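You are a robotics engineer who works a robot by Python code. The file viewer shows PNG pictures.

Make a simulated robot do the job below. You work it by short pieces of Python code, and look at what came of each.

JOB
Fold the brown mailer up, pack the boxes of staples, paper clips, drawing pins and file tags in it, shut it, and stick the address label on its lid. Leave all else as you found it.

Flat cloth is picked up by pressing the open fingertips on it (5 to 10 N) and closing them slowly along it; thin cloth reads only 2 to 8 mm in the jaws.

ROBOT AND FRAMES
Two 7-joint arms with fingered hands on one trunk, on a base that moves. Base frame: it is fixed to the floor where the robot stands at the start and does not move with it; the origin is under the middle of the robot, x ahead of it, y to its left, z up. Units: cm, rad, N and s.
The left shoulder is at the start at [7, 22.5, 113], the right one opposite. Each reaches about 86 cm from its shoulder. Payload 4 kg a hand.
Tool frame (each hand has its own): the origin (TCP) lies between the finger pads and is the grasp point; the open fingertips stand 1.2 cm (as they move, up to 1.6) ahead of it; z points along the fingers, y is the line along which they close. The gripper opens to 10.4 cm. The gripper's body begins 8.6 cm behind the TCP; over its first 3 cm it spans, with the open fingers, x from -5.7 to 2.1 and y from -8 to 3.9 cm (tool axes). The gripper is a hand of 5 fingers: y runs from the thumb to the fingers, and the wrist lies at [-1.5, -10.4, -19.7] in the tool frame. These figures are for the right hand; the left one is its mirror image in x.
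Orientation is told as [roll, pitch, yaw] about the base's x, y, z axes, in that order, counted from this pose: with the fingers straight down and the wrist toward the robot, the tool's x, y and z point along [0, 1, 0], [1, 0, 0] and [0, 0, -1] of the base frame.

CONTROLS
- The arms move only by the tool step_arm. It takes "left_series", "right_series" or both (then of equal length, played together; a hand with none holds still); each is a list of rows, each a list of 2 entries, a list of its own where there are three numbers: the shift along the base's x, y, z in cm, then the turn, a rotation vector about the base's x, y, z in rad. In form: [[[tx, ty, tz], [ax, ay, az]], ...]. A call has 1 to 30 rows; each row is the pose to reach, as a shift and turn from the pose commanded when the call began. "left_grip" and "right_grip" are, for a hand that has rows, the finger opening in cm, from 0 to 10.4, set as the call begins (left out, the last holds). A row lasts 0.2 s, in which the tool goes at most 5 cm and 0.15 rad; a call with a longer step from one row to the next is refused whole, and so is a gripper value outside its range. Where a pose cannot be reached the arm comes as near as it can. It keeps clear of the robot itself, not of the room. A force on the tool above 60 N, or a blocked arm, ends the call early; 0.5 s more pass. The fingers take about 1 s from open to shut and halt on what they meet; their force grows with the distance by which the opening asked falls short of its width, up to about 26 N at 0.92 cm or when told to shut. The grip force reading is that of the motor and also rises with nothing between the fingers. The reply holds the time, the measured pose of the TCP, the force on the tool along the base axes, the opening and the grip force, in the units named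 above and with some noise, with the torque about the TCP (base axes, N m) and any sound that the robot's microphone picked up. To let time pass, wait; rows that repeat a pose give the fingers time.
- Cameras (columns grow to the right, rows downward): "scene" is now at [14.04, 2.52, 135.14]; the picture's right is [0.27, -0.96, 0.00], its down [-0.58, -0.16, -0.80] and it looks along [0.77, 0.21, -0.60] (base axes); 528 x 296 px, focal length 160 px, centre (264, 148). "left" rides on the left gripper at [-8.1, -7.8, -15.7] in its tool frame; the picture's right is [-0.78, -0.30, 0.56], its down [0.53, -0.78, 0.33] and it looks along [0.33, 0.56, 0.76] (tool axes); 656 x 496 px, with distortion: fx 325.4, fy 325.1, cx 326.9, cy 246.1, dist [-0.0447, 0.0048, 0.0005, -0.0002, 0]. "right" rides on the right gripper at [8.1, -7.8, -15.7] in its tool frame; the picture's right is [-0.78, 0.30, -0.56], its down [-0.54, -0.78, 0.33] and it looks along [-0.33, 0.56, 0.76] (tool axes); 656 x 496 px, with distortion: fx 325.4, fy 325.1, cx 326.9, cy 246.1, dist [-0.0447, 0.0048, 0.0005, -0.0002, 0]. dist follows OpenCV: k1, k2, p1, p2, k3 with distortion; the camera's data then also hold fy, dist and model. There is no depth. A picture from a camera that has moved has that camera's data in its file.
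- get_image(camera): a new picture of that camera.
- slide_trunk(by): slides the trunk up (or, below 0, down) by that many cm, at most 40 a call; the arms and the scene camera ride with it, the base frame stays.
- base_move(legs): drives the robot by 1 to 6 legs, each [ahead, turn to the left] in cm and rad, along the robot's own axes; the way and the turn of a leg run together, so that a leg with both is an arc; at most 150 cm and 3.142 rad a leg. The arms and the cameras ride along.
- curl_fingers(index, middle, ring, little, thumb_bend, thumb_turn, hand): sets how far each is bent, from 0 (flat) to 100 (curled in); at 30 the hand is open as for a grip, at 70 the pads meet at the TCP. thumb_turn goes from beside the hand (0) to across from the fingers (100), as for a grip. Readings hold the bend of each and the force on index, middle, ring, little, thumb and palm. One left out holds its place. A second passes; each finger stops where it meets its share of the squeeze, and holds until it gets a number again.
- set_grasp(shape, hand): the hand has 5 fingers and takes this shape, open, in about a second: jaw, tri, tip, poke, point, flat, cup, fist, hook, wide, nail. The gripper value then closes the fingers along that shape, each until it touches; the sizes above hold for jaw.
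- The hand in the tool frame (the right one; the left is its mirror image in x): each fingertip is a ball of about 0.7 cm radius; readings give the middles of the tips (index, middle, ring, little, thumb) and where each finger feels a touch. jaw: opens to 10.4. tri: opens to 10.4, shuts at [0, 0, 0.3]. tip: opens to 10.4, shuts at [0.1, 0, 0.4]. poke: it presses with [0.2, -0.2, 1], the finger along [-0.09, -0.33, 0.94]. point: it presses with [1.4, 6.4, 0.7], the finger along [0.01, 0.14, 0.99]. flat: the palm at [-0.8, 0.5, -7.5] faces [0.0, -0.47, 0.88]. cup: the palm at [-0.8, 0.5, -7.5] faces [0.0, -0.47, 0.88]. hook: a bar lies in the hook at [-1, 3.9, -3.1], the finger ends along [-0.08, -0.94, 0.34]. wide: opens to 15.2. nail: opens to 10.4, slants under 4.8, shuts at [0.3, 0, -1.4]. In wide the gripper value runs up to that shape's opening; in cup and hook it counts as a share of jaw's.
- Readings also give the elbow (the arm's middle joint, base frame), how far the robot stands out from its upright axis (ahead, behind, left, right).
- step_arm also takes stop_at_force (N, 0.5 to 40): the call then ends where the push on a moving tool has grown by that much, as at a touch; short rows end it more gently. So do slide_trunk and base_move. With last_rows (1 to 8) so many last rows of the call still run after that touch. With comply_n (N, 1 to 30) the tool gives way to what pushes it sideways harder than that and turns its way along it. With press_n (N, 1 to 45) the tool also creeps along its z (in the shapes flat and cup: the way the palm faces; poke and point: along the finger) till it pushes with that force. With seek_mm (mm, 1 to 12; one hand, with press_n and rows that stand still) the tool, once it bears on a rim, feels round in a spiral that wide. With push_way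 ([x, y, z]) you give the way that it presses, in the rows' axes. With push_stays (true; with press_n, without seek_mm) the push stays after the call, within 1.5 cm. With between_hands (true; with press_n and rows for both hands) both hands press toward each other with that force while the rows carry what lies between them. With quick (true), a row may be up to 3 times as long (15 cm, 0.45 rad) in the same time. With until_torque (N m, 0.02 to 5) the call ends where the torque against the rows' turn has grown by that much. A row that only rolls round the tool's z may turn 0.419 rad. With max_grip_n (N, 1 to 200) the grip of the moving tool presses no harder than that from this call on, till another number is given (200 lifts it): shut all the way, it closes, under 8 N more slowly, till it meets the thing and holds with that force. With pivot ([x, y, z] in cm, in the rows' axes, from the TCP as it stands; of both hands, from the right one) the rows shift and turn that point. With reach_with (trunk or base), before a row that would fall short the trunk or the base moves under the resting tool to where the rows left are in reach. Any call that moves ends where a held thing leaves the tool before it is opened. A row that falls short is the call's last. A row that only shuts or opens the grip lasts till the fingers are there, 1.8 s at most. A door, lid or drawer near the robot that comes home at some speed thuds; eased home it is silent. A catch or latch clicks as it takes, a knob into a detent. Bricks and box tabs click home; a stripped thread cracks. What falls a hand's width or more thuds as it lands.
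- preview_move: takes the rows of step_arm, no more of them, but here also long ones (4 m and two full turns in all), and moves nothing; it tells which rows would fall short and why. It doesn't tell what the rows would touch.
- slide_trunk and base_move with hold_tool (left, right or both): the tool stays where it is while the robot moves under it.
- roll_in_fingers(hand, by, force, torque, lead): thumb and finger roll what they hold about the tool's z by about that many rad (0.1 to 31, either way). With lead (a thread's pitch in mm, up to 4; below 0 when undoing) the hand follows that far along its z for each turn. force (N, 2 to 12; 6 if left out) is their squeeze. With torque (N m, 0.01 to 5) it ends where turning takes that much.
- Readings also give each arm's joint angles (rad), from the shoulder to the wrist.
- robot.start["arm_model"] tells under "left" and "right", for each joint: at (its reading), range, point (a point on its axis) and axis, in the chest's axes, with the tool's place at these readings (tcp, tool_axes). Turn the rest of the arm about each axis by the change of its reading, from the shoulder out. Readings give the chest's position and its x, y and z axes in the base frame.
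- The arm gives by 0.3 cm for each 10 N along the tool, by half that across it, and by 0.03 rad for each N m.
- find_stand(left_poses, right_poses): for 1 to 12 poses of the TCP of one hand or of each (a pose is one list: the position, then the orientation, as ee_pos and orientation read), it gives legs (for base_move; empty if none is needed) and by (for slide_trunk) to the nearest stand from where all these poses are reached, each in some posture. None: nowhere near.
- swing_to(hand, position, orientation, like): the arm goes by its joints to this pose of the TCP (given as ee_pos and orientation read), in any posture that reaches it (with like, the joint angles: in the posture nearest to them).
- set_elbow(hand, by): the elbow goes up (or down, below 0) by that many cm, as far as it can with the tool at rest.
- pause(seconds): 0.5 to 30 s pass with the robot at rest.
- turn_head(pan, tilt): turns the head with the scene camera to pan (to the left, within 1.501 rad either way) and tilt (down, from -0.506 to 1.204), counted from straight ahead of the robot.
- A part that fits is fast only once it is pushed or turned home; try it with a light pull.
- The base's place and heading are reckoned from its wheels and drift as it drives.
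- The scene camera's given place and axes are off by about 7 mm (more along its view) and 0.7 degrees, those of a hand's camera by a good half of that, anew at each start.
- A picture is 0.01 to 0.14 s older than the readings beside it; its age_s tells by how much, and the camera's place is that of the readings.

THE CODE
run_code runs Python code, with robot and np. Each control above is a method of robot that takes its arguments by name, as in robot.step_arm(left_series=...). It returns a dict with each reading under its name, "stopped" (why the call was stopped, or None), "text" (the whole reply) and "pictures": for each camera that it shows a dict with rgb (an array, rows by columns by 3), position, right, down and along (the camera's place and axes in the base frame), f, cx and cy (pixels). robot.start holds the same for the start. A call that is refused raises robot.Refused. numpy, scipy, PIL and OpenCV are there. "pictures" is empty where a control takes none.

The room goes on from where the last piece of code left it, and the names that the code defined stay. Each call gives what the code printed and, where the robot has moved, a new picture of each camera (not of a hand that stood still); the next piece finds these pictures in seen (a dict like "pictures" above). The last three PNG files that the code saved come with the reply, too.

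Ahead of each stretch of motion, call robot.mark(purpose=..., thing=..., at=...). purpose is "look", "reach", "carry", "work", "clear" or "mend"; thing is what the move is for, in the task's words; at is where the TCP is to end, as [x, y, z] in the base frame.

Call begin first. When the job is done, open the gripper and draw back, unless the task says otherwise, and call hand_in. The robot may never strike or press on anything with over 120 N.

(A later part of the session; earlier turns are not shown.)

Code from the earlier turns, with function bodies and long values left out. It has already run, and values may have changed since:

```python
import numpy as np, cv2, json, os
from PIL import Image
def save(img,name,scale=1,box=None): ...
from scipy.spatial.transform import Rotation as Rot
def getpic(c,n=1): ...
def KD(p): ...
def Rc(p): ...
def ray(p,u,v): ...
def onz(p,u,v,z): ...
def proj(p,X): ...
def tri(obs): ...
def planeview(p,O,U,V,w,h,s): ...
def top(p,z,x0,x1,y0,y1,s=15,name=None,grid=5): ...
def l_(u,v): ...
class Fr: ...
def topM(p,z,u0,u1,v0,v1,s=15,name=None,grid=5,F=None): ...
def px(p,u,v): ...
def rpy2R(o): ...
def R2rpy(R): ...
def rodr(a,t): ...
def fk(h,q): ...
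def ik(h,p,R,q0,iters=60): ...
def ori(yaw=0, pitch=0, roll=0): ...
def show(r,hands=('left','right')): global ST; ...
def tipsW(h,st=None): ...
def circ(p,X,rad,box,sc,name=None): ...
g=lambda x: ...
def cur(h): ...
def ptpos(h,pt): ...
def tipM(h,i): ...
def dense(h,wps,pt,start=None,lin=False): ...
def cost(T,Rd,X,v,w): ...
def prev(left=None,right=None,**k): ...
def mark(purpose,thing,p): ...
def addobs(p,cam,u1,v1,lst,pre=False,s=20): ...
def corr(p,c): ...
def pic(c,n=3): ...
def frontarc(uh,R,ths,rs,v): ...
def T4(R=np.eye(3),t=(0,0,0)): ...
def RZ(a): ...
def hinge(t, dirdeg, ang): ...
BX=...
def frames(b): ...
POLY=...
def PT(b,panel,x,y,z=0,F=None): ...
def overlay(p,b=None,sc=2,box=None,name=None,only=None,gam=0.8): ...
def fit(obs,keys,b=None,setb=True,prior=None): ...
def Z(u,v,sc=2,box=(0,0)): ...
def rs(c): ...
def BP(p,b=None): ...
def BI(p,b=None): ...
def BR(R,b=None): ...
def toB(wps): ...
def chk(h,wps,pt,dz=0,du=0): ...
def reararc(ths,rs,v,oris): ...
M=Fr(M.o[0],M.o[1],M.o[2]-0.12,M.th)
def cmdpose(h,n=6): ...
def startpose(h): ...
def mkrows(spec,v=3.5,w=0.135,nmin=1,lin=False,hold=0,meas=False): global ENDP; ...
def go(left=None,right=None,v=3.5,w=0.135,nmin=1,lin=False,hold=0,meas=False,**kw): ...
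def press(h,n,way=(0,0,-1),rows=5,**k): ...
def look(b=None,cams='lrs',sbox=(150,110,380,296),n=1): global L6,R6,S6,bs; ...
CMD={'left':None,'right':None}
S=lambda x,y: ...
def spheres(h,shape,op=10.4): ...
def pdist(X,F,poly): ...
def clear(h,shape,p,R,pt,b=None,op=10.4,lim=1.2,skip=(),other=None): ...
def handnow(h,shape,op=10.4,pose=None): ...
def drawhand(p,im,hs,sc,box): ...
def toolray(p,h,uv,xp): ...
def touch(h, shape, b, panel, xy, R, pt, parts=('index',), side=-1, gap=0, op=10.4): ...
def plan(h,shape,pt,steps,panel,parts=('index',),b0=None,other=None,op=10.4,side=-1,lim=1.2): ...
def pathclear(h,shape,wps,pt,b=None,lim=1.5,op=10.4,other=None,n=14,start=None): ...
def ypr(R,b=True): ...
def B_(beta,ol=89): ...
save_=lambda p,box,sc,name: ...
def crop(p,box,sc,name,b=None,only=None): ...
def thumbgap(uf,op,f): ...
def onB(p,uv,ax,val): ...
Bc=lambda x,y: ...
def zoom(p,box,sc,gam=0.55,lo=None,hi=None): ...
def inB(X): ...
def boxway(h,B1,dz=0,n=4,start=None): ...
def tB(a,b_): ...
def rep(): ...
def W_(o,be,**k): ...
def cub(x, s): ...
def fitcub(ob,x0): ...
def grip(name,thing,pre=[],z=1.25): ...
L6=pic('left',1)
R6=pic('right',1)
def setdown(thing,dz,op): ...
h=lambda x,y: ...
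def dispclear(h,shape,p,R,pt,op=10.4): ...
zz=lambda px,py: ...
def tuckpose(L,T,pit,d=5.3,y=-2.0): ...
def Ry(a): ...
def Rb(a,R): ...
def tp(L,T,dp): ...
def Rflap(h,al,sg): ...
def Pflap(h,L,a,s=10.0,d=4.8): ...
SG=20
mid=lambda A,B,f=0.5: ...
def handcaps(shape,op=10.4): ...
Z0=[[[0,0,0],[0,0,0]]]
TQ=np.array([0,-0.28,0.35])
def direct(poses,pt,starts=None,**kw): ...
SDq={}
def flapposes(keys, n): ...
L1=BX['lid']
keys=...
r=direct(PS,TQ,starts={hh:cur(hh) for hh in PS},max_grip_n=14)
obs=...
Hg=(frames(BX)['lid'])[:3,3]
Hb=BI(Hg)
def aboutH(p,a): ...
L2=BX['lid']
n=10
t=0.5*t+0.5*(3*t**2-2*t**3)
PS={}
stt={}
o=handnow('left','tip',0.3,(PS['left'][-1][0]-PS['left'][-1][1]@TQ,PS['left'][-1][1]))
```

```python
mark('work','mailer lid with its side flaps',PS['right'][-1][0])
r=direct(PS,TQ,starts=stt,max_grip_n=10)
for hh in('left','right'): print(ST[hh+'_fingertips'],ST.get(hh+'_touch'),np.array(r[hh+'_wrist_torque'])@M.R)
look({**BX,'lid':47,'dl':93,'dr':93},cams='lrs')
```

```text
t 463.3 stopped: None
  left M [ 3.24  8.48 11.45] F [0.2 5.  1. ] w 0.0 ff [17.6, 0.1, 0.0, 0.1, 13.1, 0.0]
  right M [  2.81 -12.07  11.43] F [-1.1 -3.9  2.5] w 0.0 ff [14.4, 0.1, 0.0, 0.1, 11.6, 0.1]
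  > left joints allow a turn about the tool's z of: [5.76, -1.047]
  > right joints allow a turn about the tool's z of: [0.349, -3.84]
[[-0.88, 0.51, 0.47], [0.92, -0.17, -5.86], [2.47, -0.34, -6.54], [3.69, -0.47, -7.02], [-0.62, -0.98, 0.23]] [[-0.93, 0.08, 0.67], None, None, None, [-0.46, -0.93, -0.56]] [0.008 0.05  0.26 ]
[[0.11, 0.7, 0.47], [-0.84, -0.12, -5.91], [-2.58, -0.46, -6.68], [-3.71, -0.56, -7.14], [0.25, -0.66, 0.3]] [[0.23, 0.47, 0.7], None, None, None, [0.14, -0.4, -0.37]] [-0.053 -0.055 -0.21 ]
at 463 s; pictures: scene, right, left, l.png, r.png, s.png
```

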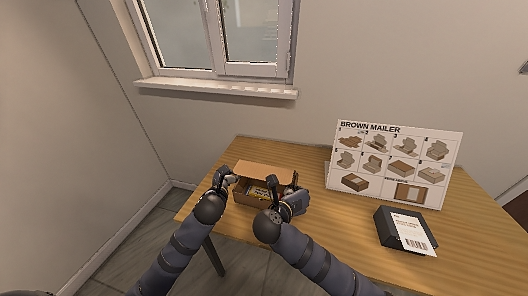

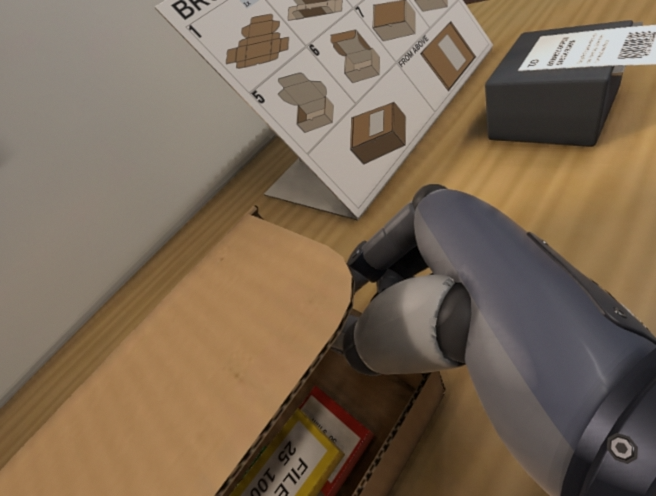

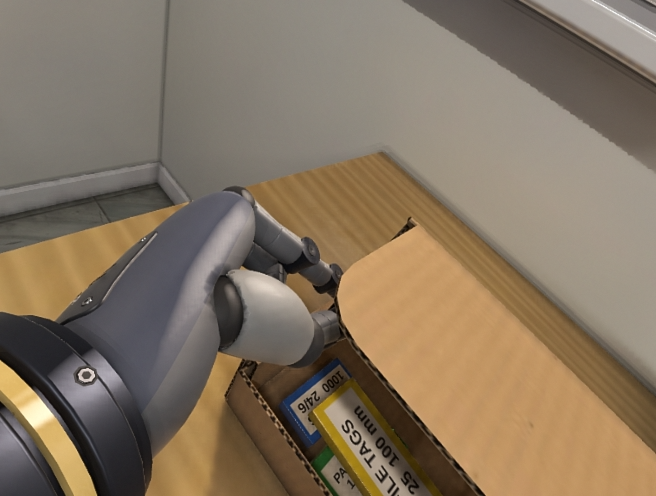

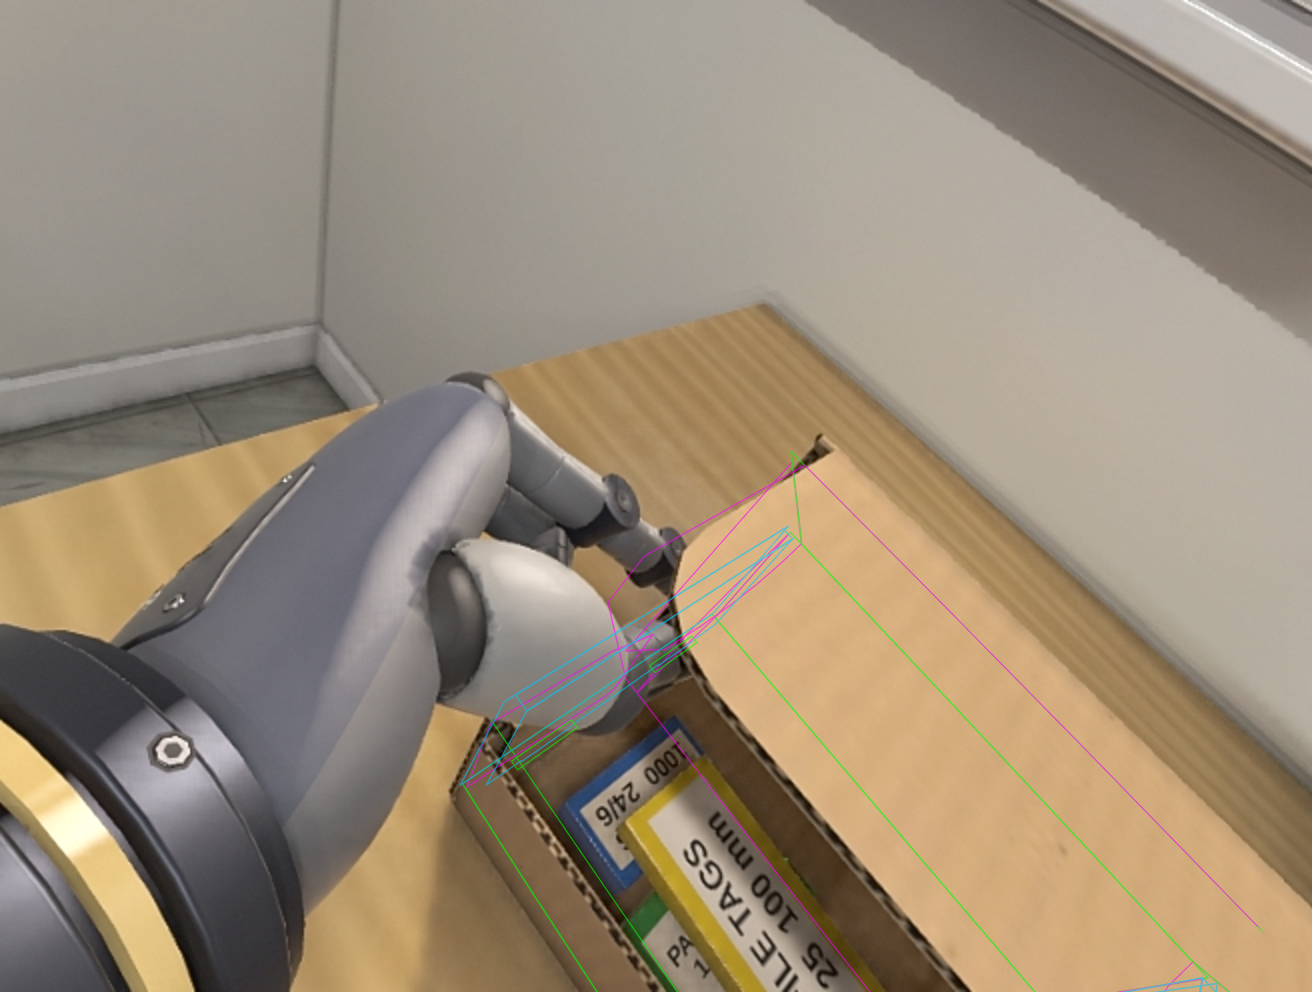

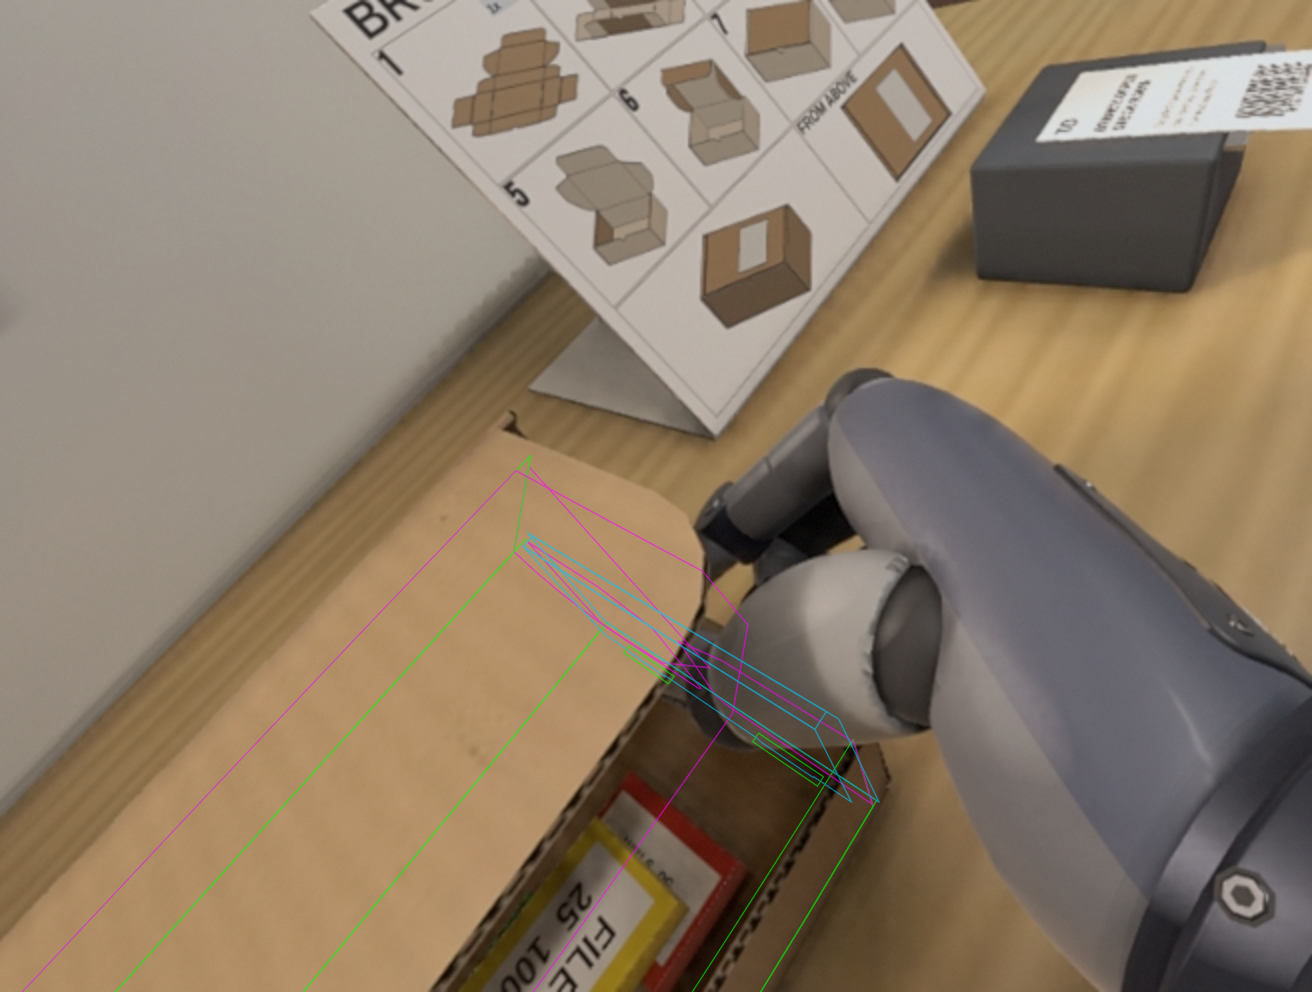

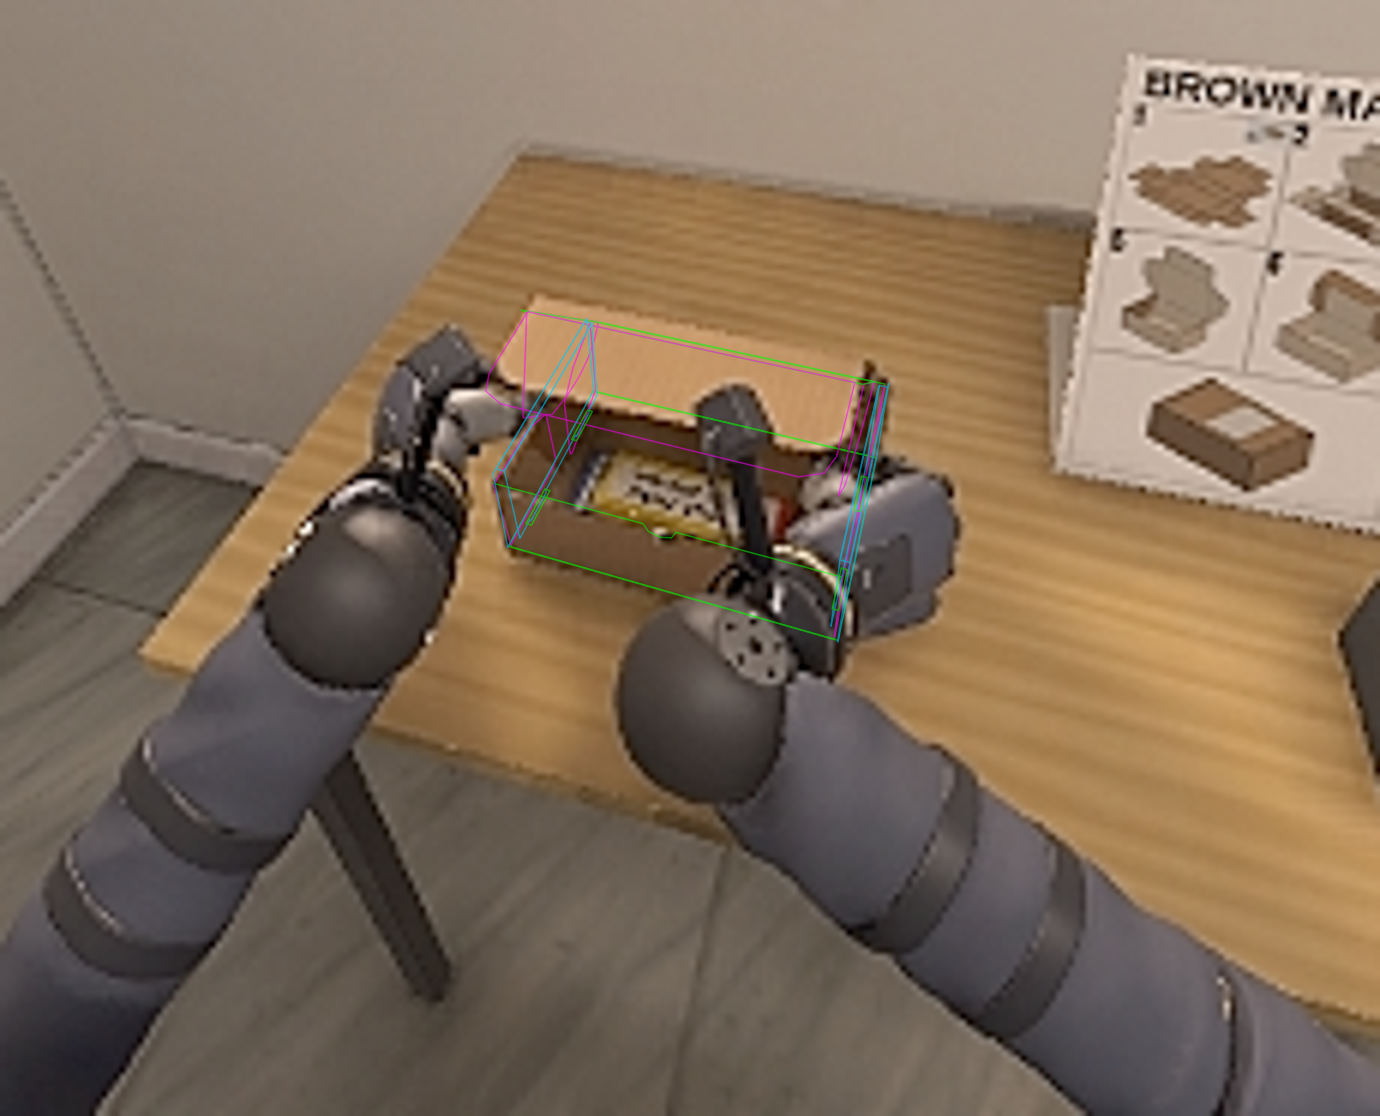

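```python
RL5=R6
obs=[(L6,'lid',(15,10.46),Z(821,436)),(L6,'base',(-7.65,11.45),Z(454,798)),(L6,'f',(7.65,-11.2),Z(487,748)),(L6,'f',((7.65,-11),(7.65,-2)),Z(600,916)),
 (R6,'lid',(15,-10.46),Z(512,413)),(R6,'base',(-7.65,-11.45),Z(889,780)),(R6,'f',((7.65,11),(7.65,2)),Z(770,896)),
 (L6,'t',((7,-8.4),(7,8.4)),Z(850,860)),(R6,'t',((7,-8.4),(7,8.4)),Z(540,853)),(L6,'t',((0,10),(5.2,10)),Z(750,500)),(R6,'t',((0,-10),(5.2,-10)),Z(580,458))]
b=fit(obs,['u','v','yaw','lid','t'],{**BX,'lid':41,'dl':92,'dr':92})
r=robot.pause(seconds=1.5);show(r)
F_=frames(BX);tot=0
for hh,k in(('left','dl'),('right','dr')):
    f=-np.array(r[hh+'_mean force'])@M.R;tq=-100*np.array(r[hh+'_wrist_torque'])@M.R;p=cur(hh)[0]
    def mom(k): 
        A=F_[k];return -(np.cross(p-A[:3,3],f)+tq)@A[:3,1]
    q=np.linalg.inv(F_[k])@np.r_[ptpos(hh,TQ),1]
    print(hh,f.round(2),tq.round(1),'flap M',mom(k).round(1),'lid M',mom('lid').round(1),q.round(2))
```

```text
{'u': 5.95, 'v': -2.5, 'yaw': -1.6, 'lid': 43.04, 't': 47.99} res [2.4 2.8 2.  0.8 0.1 5.9 0.9 1.3 1.9 2.1 1.5]
t 464.8 stopped: None
  left M [ 3.27  8.48 11.47] F [-0.3  5.1  0.3] w 0.0 ff [20.6, 0.1, 0.0, 0.0, 15.2, 0.0]
  right M [  2.79 -12.24  11.28] F [-0.  -5.4  0. ] w 0.0 ff [22.0, 0.0, 0.0, 0.0, 17.1, 0.1]
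left [-0.23 -4.91 -0.1 ] [ -1.2  -6.  -34. ] flap M 2.3 lid M 7.4 [ 5.43 -9.74 -0.25  1.  ]
right [ 0.25  3.68 -2.18] [ -3.  -13.8  34. ] flap M -7.6 lid M 36.6 [5.51 9.53 0.82 1.  ]
at 465 s; pictures: scene
```

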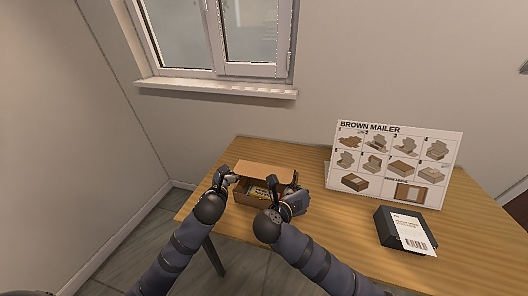

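```python
mark('clear','side flaps of the mailer lid',BP([-9,-16,14]))
r=show(robot.step_arm(left_series=Z0,right_series=Z0,left_grip=2.4,right_grip=2.4));CMD['left']=CMD['right']=None
for hh in('left','right'): print(ST[hh+'_fingertips'],ST.get(hh+'_touch'))
look(cams='lrs')
```

```text
t 466.7 stopped: None
  left M [ 3.3   8.15 11.36] F [ 0.5 -0.1  0.3] w 2.67 ff [0.0, 0.0, 0.0, 0.1, 0.0, 0.0]
  right M [  2.82 -11.99  11.31] F [-0.8 -0.4 -0.2] w 2.75 ff [0.0, 0.1, 0.0, 0.0, 0.0, 0.0]
  > left joints allow a turn about the tool's z of: [5.76, -1.047]
  > right joints allow a turn about the tool's z of: [0.349, -3.84]
[[0.03, 2.02, 0.46], [0.88, -0.33, -4.83], [2.45, -0.63, -5.53], [3.66, -0.76, -6.2], [-0.01, -1.99, 0.33]] [[-0.96, 0.13, 0.64], None, None, None, [-0.42, -0.98, -0.68]]
[[-0.02, 2.02, 0.47], [-0.8, -0.38, -4.72], [-2.47, -0.65, -5.65], [-3.71, -0.84, -6.2], [0.0, -1.98, 0.33]] [[0.75, 0.41, 0.64], None, None, None, [0.41, -0.67, -0.65]]
at 467 s; pictures: scene, right, left, l.png, r.png, s.png
```

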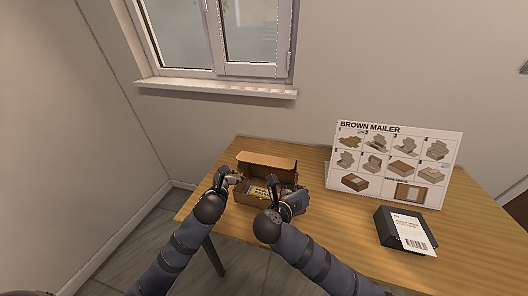

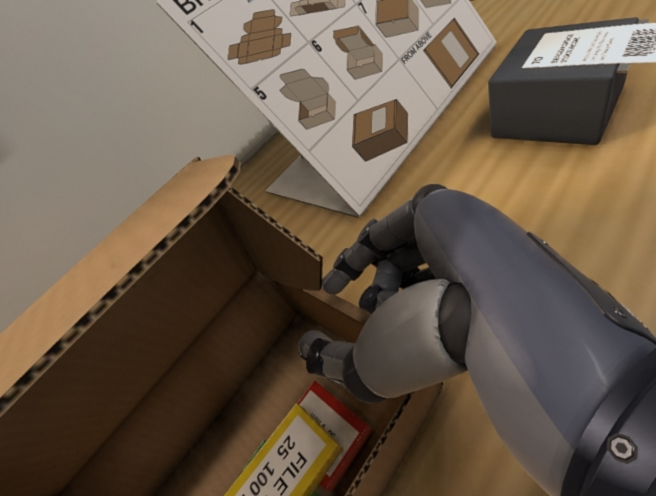

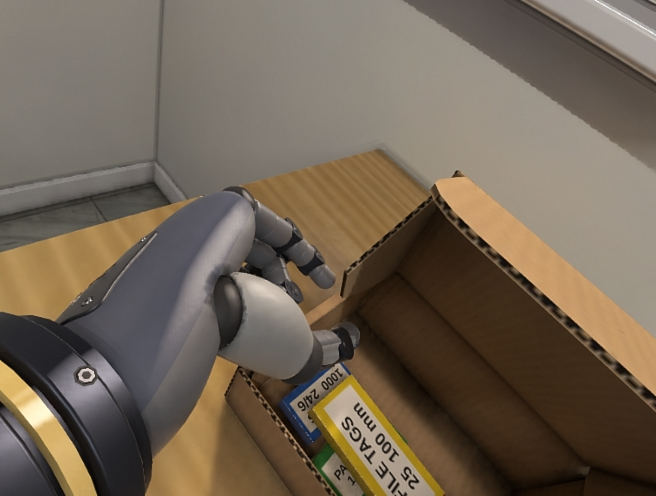

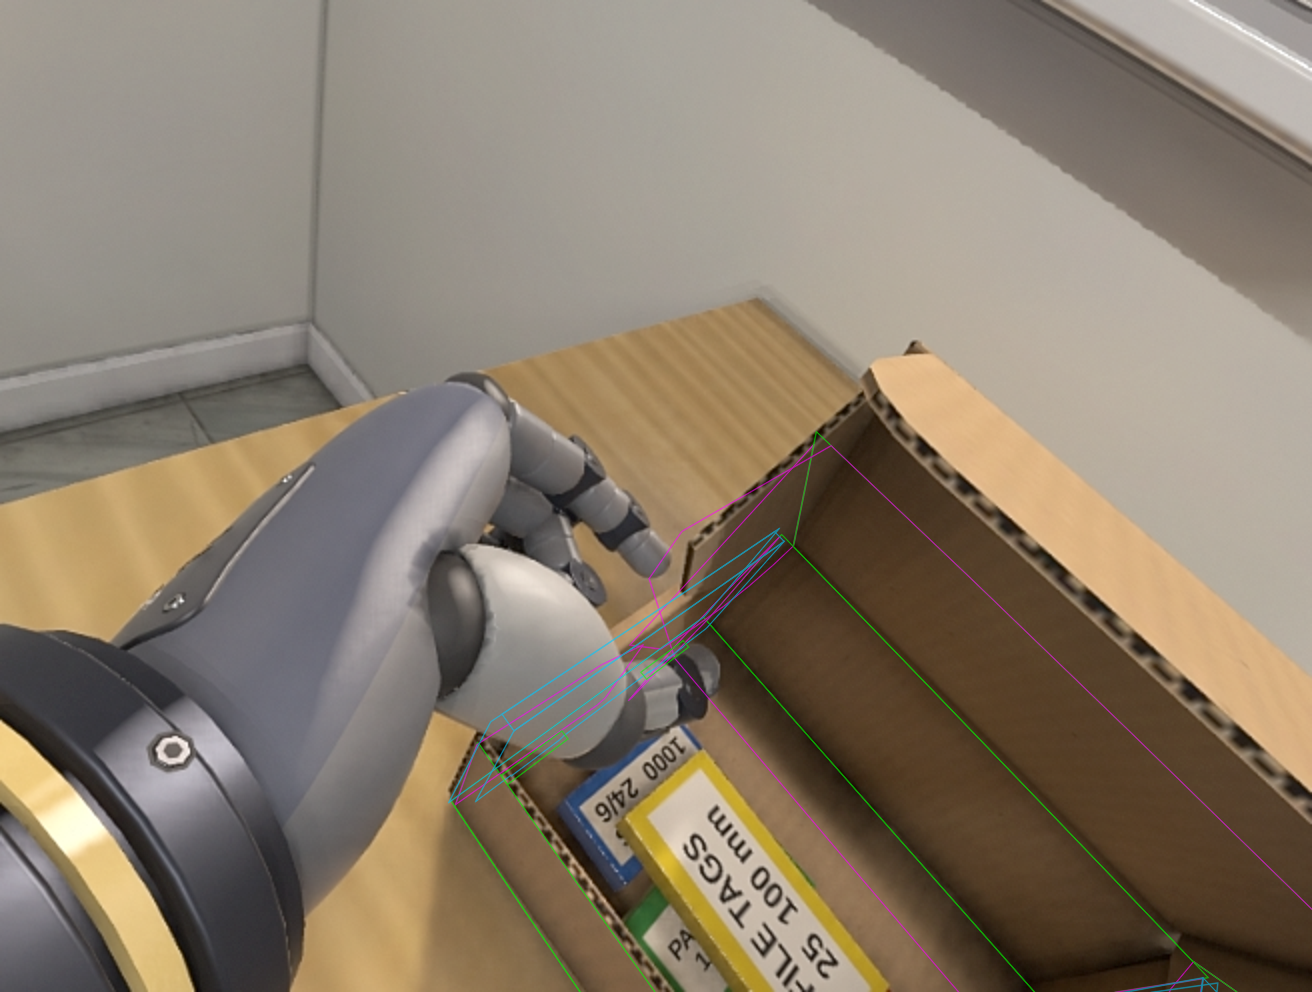

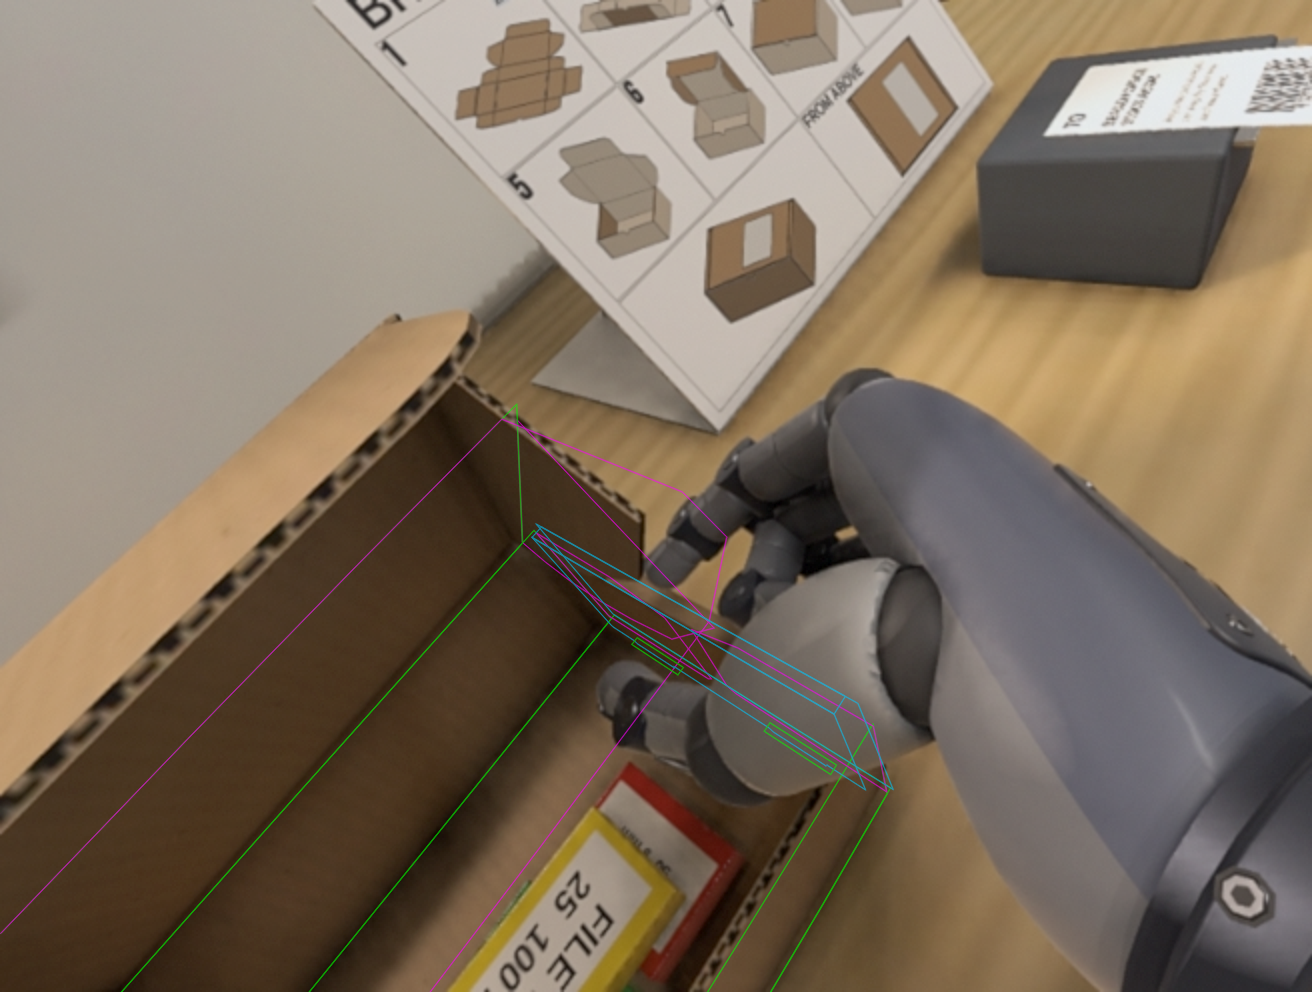

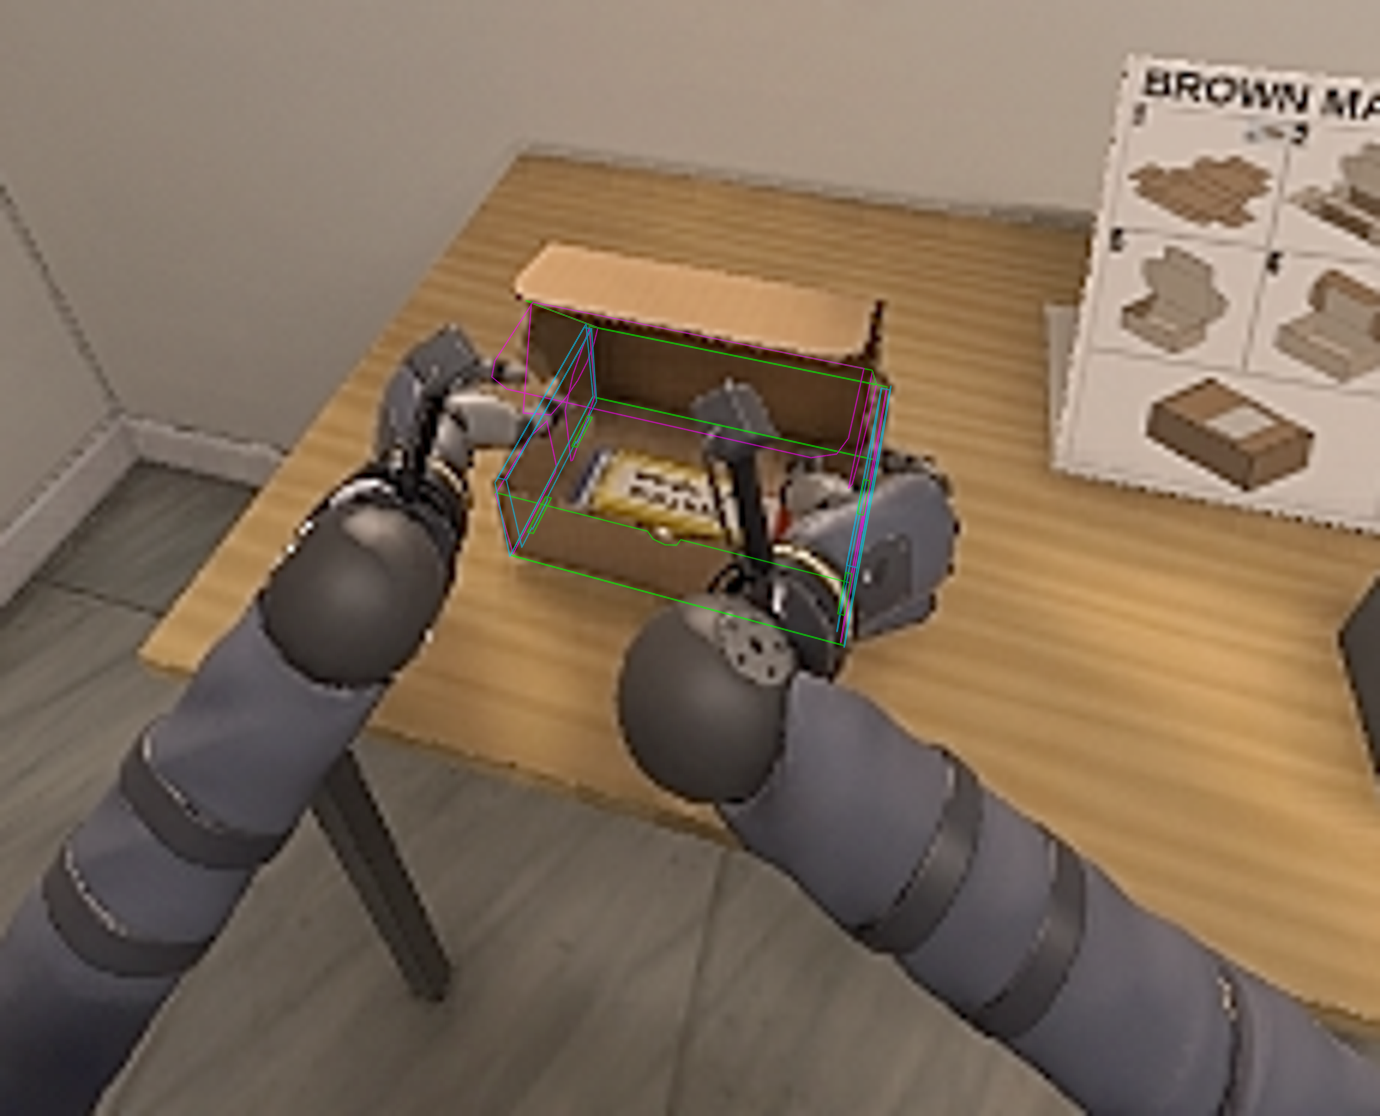

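```python
L6=pic('left',3);R6=pic('right',3)
obs=[(L6,'lid',(15,10.46),Z(915,343)),(L6,'base',(-7.65,11.45),Z(451,800)),(L6,'dl',(6.7,-11.73),Z(691,543)),(L6,'dl',(6.7,-6.6),Z(684,592)),(L6,'f',((7.65,-11),(7.65,-2)),Z(600,920)),(L6,'r',(7.65,-10.6),Z(1174,938)),
 (R6,'lid',(15,-10.46),Z(395,317)),(R6,'dr',(6.7,11.73),Z(642,512)),(R6,'dr',(6.7,6.6),Z(640,574)),(R6,'f',((7.65,11),(7.65,2)),Z(770,882)),(R6,'base',(7.55,-10.75),Z(600,625)),
 (L6,'t',((7,-8.4),(7,8.4)),Z(1100,622)),(R6,'t',((7,-8.4),(7,8.4)),Z(200,622))]
b=fit(obs,['u','v','yaw','lid','t','dl','dr'],{**BX,'lid':28,'dl':85,'dr':85})
bl=(320,250,420,330);br=(240,240,340,320)
Image.fromarray(np.vstack([np.hstack([zoom(L6,bl,8,0.7),overlay(L6,sc=8,box=bl,only=['dl','sl','lid'])]),np.hstack([zoom(R6,br,8,0.7),overlay(R6,sc=8,box=br,only=['dr','sr','lid'])])])).save('z.png')
```

```text
{'u': 6.13, 'v': -2.35, 'yaw': -0.46, 'lid': 29.78, 't': 50.99, 'dl': 87.02, 'dr': 83.92} res [3.4 1.  3.1 4.  2.6 8.6 5.  1.2 2.5 3.9 1.7 0.5 0.5]
at 467 s; pictures: z.png
```

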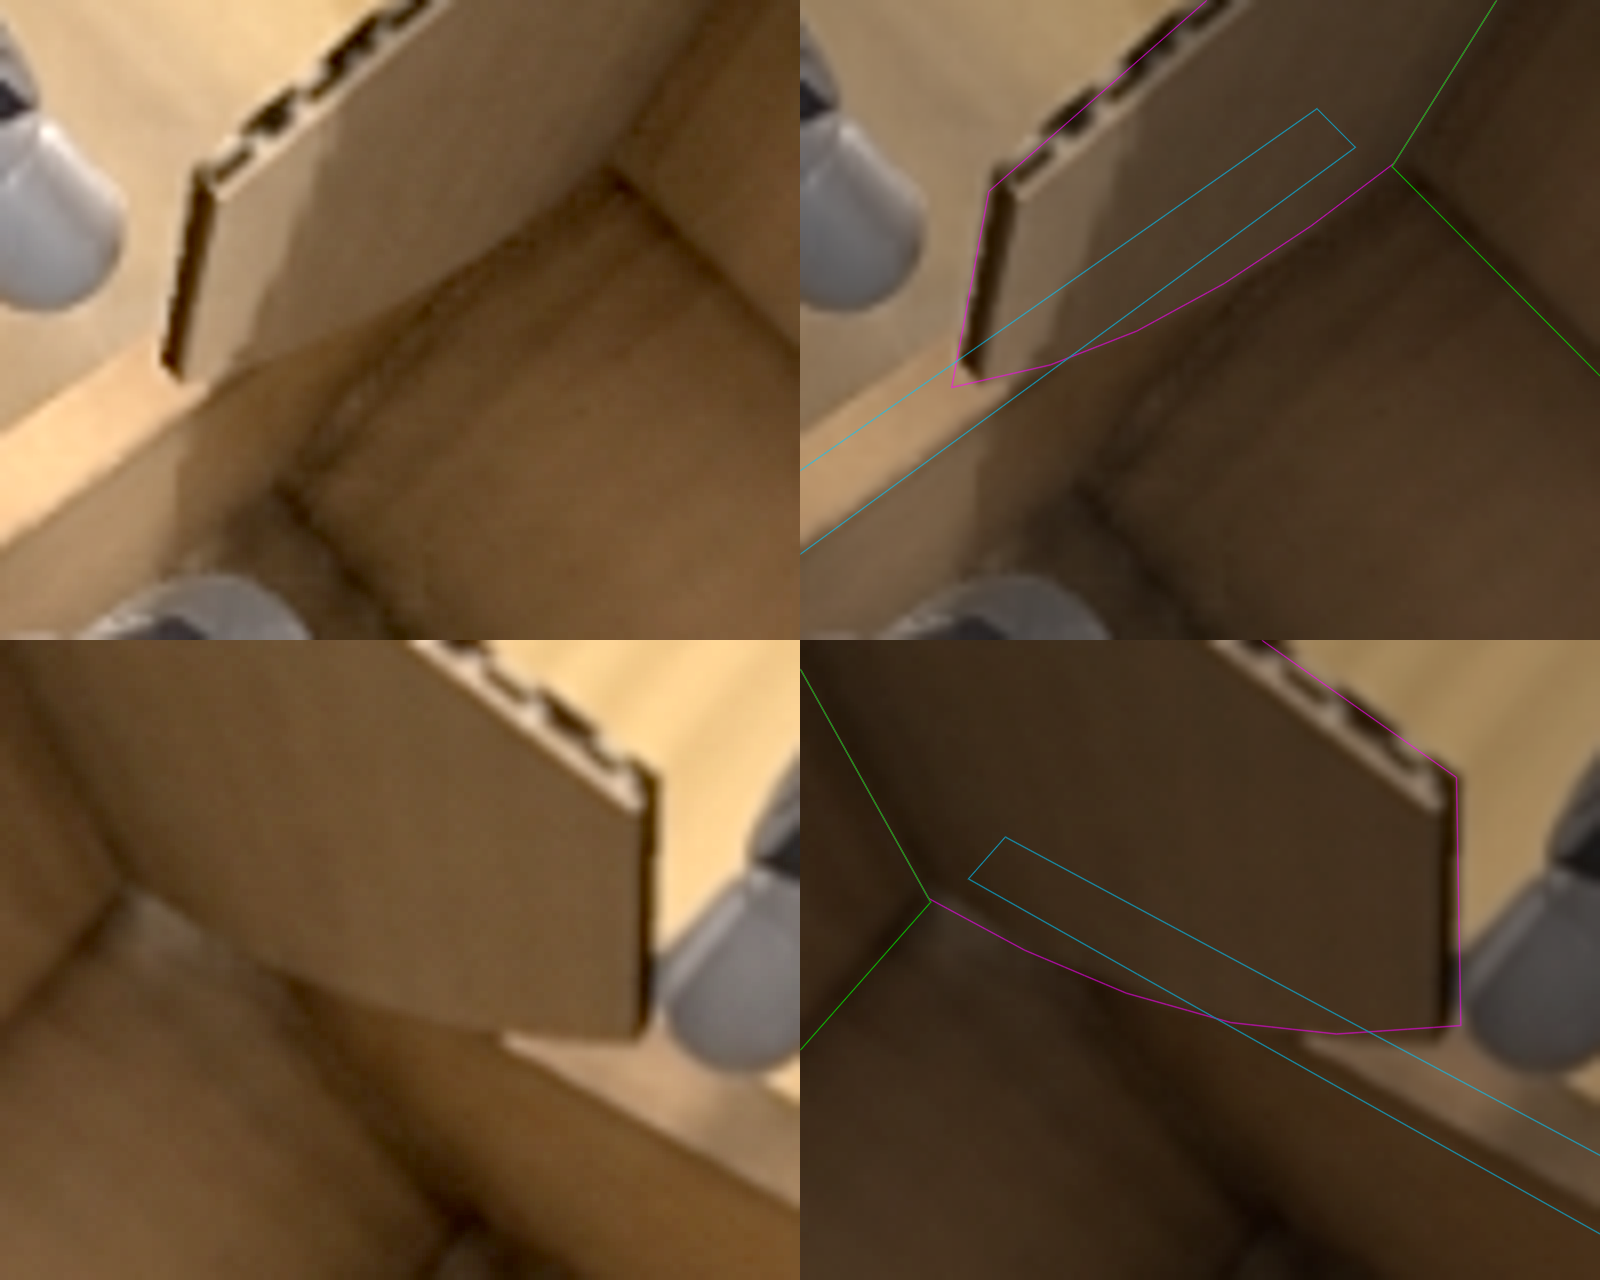

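```python
del obs[5]
b=fit(obs,['u','v','yaw','lid','t','dl','dr'])
for n,p_,q,z in [('staples fl',L6,(563,803),1.35),('staples fr',L6,(620,884),1.35),('staples rl',L6,(690,730),1.35),('pins fr',R6,(741,860),1.35),('pins rr',R6,(628,765),1.35),('clips rear',R6,(522,885),1.35)]:
    print(n,onB(p_,Z(*q),2,z).round(1))
TC=np.array([0,-0.2,0.35])
def P2(h,upd,panel,xy,o,gap=0):
    b={**BX,**upd};R=BR(ori(*o));return touch(h,'tip',b,panel,xy,R,TC,('index','ttip'),-1,gap,0.0),R,b
seq=[(30,51),(42,62),(51,85),(57,104),(63,105),(71,103)]
for ol,orr in [((-75,15,0),(0,35,15)),((-75,25,15),(10,35,25))]:
  for L,T in seq:
    upd={'lid':L,'t':T,'dl':87,'dr':87}
    pl,Rl,b=P2('left',upd,'lid',(11.3,4),ol);pr,Rr,b=P2('right',upd,'t',(4.2,-1),orr)
    o=handnow('left','tip',0,(pl-Rl@TC,Rl))
    print(L,T,BI(PT(b,'t',7,0)).round(1),BI(pl).round(1),clear('left','tip',pl,Rl,TC,b,0,lim=1.5),BI(pr).round(1),clear('right','tip',pr,Rr,TC,b,0,lim=1.5),clear('right','tip',pr,Rr,TC,b,0,lim=9,other=o,skip=tuple(POLY)))
```

```text
{'u': 6.09, 'v': -2.44, 'yaw': -0.81, 'lid': 29.65, 't': 51.21, 'dl': 86.33, 'dr': 84.77} res [3.6 0.9 2.  3.3 2.6 3.6 2.4 3.7 2.3 0.7 0.1 0.1]
staples fl [-4.8  8.7  1.4]
staples fr [-4.9  5.2  1.4]
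staples rl [1.7 7.5 1.4]
pins fr [-5.2 -6.3  1.4]
pins rr [ 0.7 -6.4  1.4]
clips rear [ 1.5 -0.4  1.3]
30 51 [-6.5 -0.  22. ] [ 3.1  4.  18.1] {'ttip/lid': -0.0, 'thumb/lid': 0.3, 'thumb/t': 0.3, 'ttip/t': 0.4, 'index/lid': 0.5} [-3.5 -1.  22.7] {'ttip/t': -0.0, 'index/t': 1.1} {'index/hand': 5.0, 'fist/hand': 6.2, 'ttip/hand': 6.2}
42 62 [-9.  -0.  17.4] [ 1.1  4.  16.9] {'ttip/lid': -0.0, 'index/lid': 0.5, 'thumb/lid': 1.0, 'thumb/t': 1.0, 'ttip/t': 1.1} [-6.5 -1.  19. ] {'ttip/t': -0.0, 'index/t': 0.5} {'index/hand': 6.0, 'fist/hand': 6.6, 'ttip/hand': 7.4}
51 85 [-8.7 -0.  12.4] [-0.3  4.  15.7] {'ttip/lid': -0.0, 'index/lid': 0.5} [-7.4 -1.  15. ] {'index/t': -0.0, 'ttip/t': 0.3} {'index/hand': 6.0, 'fist/hand': 6.3, 'ttip/hand': 7.5, 'palm/hand': 8.9}
57 104 [-7.1 -0.   9.5] [-1.1  4.  14.8] {'ttip/lid': -0.0, 'index/lid': 0.5} [-7.4 -1.  12.6] {'index/t': -0.0, 'ttip/t': 0.9, 'index/lid': 1.3, 'fist/lid': 1.3, 'fist/t': 1.3} {'index/hand': 5.5, 'fist/hand': 6.0, 'ttip/hand': 7.1, 'palm/hand': 8.2}
63 105 [-7.1 -0.   7.9] [-1.8  4.  13.9] {'ttip/lid': -0.0, 'index/lid': 0.5} [-7.8 -1.  10.9] {'index/t': -0.0, 'index/lid': 0.9, 'fist/lid': 0.9, 'fist/t': 0.9, 'ttip/t': 1.0} {'index/hand': 5.4, 'fist/hand': 5.9, 'ttip/hand': 7.1, 'palm/hand': 8.0}
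71 103 [-7.2 -0.   5.9] [-2.6  4.  12.5] {'ttip/lid': -0.0, 'index/lid': 0.4} [-8.3 -1.   8.8] {'index/t': -0.0, 'ttip/f': 0.1, 'fist/lid': 0.5, 'fist/t': 0.5, 'index/lid': 0.6, 'index/f': 1.0, 'ttip/t': 1.1} {'index/hand': 5.3, 'fist/hand': 5.9, 'ttip/hand': 7.2, 'ttip/table': 7.8, 'palm/hand': 7.8, 'index/table': 8.6}
30 51 [-6.5 -0.  22. ] [ 4.2  4.  18.7] {'thumb/lid': -0.1, 'thumb/t': -0.1, 'ttip/lid': -0.0, 'ttip/t': 0.0, 'thumb/dl': 1.3, 'ttip/dl': 1.5} [-3.5 -1.  22.7] {'ttip/t': -0.0, 'index/t': 1.1, 'fist/t': 1.1} {'index/hand': 4.9, 'fist/hand': 6.0, 'ttip/hand': 6.2}
42 62 [-9.  -0.  17.4] [ 1.4  4.  17.2] {'thumb/lid': -0.1, 'thumb/t': -0.1, 'ttip/lid': -0.0, 'ttip/t': -0.0, 'index/lid': 1.0, 'thumb/dl': 1.4} [-6.5 -1.  19. ] {'ttip/t': -0.0, 'index/t': 0.5, 'fist/t': 1.0} {'index/hand': 5.4, 'fist/hand': 5.9, 'ttip/hand': 7.1}
51 85 [-8.7 -0.  12.4] [-0.2  4.  15.8] {'ttip/lid': -0.0, 'thumb/lid': 0.1, 'thumb/t': 0.1, 'ttip/t': 0.2, 'index/lid': 0.7} [-7.4 -1.  15. ] {'index/t': -0.0, 'ttip/t': 0.2, 'fist/t': 0.8, 'fist/lid': 1.2} {'index/hand': 5.2, 'fist/hand': 5.6, 'ttip/hand': 7.4, 'palm/hand': 8.4}
57 104 [-7.1 -0.   9.5] [-1.   4.  14.9] {'ttip/lid': -0.0, 'thumb/lid': 0.5, 'thumb/t': 0.5, 'ttip/t': 0.6, 'index/lid': 0.7} [-7.3 -1.  12.5] {'fist/t': -0.1, 'index/t': -0.0, 'fist/lid': 0.1, 'ttip/t': 0.8, 'index/lid': 1.0} {'index/hand': 5.0, 'fist/hand': 5.6, 'ttip/hand': 7.3, 'palm/hand': 7.8}
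63 105 [-7.1 -0.   7.9] [-1.7  4.  14. ] {'ttip/lid': -0.0, 'index/lid': 0.7, 'thumb/lid': 0.8, 'thumb/t': 0.8, 'ttip/t': 0.9} [-7.8 -1.  10.9] {'fist/t': -0.5, 'fist/lid': -0.3, 'index/t': -0.0, 'index/lid': 0.7, 'ttip/t': 1.0} {'index/hand': 5.0, 'fist/hand': 5.7, 'ttip/hand': 7.3, 'palm/hand': 7.7}
71 103 [-7.2 -0.   5.9] [-2.5  4.  12.6] {'ttip/lid': -0.0, 'index/lid': 0.7, 'thumb/lid': 1.3, 'ttip/t': 1.3, 'thumb/t': 1.3} [-8.3 -1.   8.8] {'fist/t': -0.7, 'fist/lid': -0.6, 'index/t': -0.0, 'ttip/f': 0.1, 'index/lid': 0.3, 'index/f': 1.0, 'fist/f': 1.0, 'ttip/t': 1.1} {'index/hand': 5.1, 'fist/hand': 5.8, 'ttip/hand': 7.4, 'palm/hand': 7.5, 'ttip/table': 7.8, 'index/table': 8.6, 'fist/table': 8.8}
at 467 s; pictures: none, as the robot has not moved
```

```python
L3,T3=BX['lid'],BX['t']
def pair(L,T,ol,orr,gl=0,gr=0,d=4.0):
    upd={'lid':L,'t':T,'dl':87,'dr':87}
    pl,Rl,b=P2('left',upd,'lid',(11.2,4),ol,gl);pr,Rr,b=P2('right',upd,'t',(d,-1),orr,gr);return (pl,Rl),(pr,Rr),b
SEQ=[(L3,T3,(-75,10,-10),(0,25,10)),(42,62,(-75,10,-8),(0,32,9)),(51,85,(-75,10,-6),(0,40,8)),(57,103,(-75,10,-4),(0,46,6)),(63,105,(-75,10,-3),(0,48,5)),(69,103,(-75,10,-2),(0,50,5))]
PL=[];PR=[]
for s in SEQ:
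    a,c,b=pair(*s);PL.append(a);PR.append(c)
    o=handnow('left','tip',0,(a[0]-a[1]@TC,a[1]))
    print(s[:2],clear('left','tip',*a,TC,b,0,lim=1.2),BI(c[0]).round(1),clear('right','tip',*c,TC,b,0,lim=1.5,other=o))
a0,c0,_=pair(*SEQ[0],gl=1.8,gr=1.8)
Rl=cur('left')[1];Rr=cur('right')[1];pl=ptpos('left',TC);pr=ptpos('right',TC)
wl=[(pl-4*Rl[:,2]+[0,0.7,0],Rl),(BP([-6.5,17.5,19]),mid(Rl,a0[1],0.4)),(BP([1.5,13.5,23]),mid(Rl,a0[1],0.85)),(BP([4.6,6.5,21]),a0[1]),a0]
wr=[(pr-4*Rr[:,2]+[0,-0.7,0],Rr),(BP([-11.5,-14,19]),mid(Rr,c0[1],0.35)),(BP([-9.5,-7,26.5]),mid(Rr,c0[1],0.85)),(BP([-4.8,-1.8,26.3]),c0[1]),c0]
chk('left',wl+PL,TC);chk('right',wr+PR,TC)
pathclear('left','tip',wl,TC,op=2.6,lim=2);pathclear('right','tip',wr,TC,op=2.6,lim=2)
prev(left=(wl,TC),right=(wr,TC),v=3.5)
```

```text
(29.654442966171747, 51.2066056865098) {'ttip/lid': -0.0, 'index/lid': 0.4, 'thumb/lid': 1.1, 'ttip/t': 1.1, 'thumb/t': 1.1} [-3.3 -1.  22.7] {'ttip/t': -0.0, 'index/t': 0.8}
(42, 62) {'ttip/lid': -0.0, 'index/lid': 0.4} [-6.3 -1.  19. ] {'ttip/t': -0.0, 'index/t': 0.4}
(51, 85) {'ttip/lid': -0.0, 'index/lid': 0.4} [-7.2 -1.  15.1] {'index/t': -0.0, 'ttip/t': 0.2}
(57, 103) {'ttip/lid': -0.0, 'index/lid': 0.4} [-7.2 -1.  12.7] {'index/t': -0.0, 'ttip/t': 0.6}
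(63, 105) {'ttip/lid': -0.0, 'index/lid': 0.4} [-7.6 -1.  11.1] {'index/t': -0.0, 'ttip/t': 0.8, 'index/lid': 1.5}
(69, 103) {'ttip/lid': -0.0, 'index/lid': 0.3} [-8.  -1.   9.5] {'index/t': -0.0, 'ttip/f': 0.6, 'ttip/t': 0.8, 'index/lid': 1.4}
['d27 m0.10', 'd35 m0.39', 'd53 m0.57', 'd57 m0.47', 'd56 m0.54', 'd55 m0.58', 'd52 m0.64', 'd50 m0.69', 'd49 m0.74', 'd48 m0.76', 'd47 m0.79']
['d38 m0.21', 'd29 m0.17', 'd33 m0.09', 'd40 m0.13', 'd42 m0.22', 'd42 m0.25', 'd39 m0.20', 'd40 m0.35', 'd41 m0.35', 'd42 m0.34', 'd43 m0.35']
clearance {'ttip/lid': (1.4, 1.0)}
clearance {'index/dr': (0.7, 0.04), 'fist/f': (1.6, 0.04), 'fist/orr': (1.7, 0.04), 'fist/efr': (1.8, 0.04), 'fist/sr': (1.9, 0.04), 'ttip/t': (1.0, 1.0)}
22 rows: every row is in reach
left fingertips at the last pose, as now bent (base frame): [[64.3, 38.2, 95.3], [64.0, 41.9, 99.8], [65.1, 43.2, 100.2], [66.1, 44.1, 100.6], [62.1, 41.5, 94.7]]
right fingertips at the last pose, as now bent (base frame): [[59.5, 33.4, 101.4], [56.1, 30.4, 104.8], [56.2, 28.5, 105.3], [56.4, 27.2, 105.6], [56.0, 32.1, 99.8]]
at 467 s; pictures: scene
```

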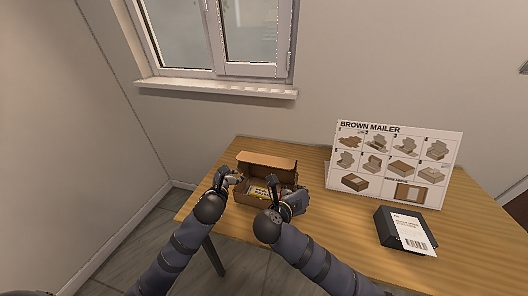

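```python
mark('reach','mailer lid and its front flap',c0[0])
r=go(left=(wl,TC),right=(wr,TC),v=3.8,w=0.145)
look(cams='lrs')
```

```text
t 472.0 stopped: None
  left M [10.95  1.42 19.16] F [-0.   0.2  0. ] w 2.67 ff [0.0, 0.0, 0.0, 0.0, 0.1, 0.1]
  right M [ 3.13 -3.5  24.75] F [ 0.5 -1.2 -0.2] w 2.74 ff [0.0, 0.0, 0.0, 0.1, 0.0, 0.0]
  > left joints allow a turn about the tool's z of: [0.698, -3.491]
  > right joints allow a turn about the tool's z of: [0.349, -4.189]
at 472 s; pictures: scene, right, left, l.png, r.png, s.png
```

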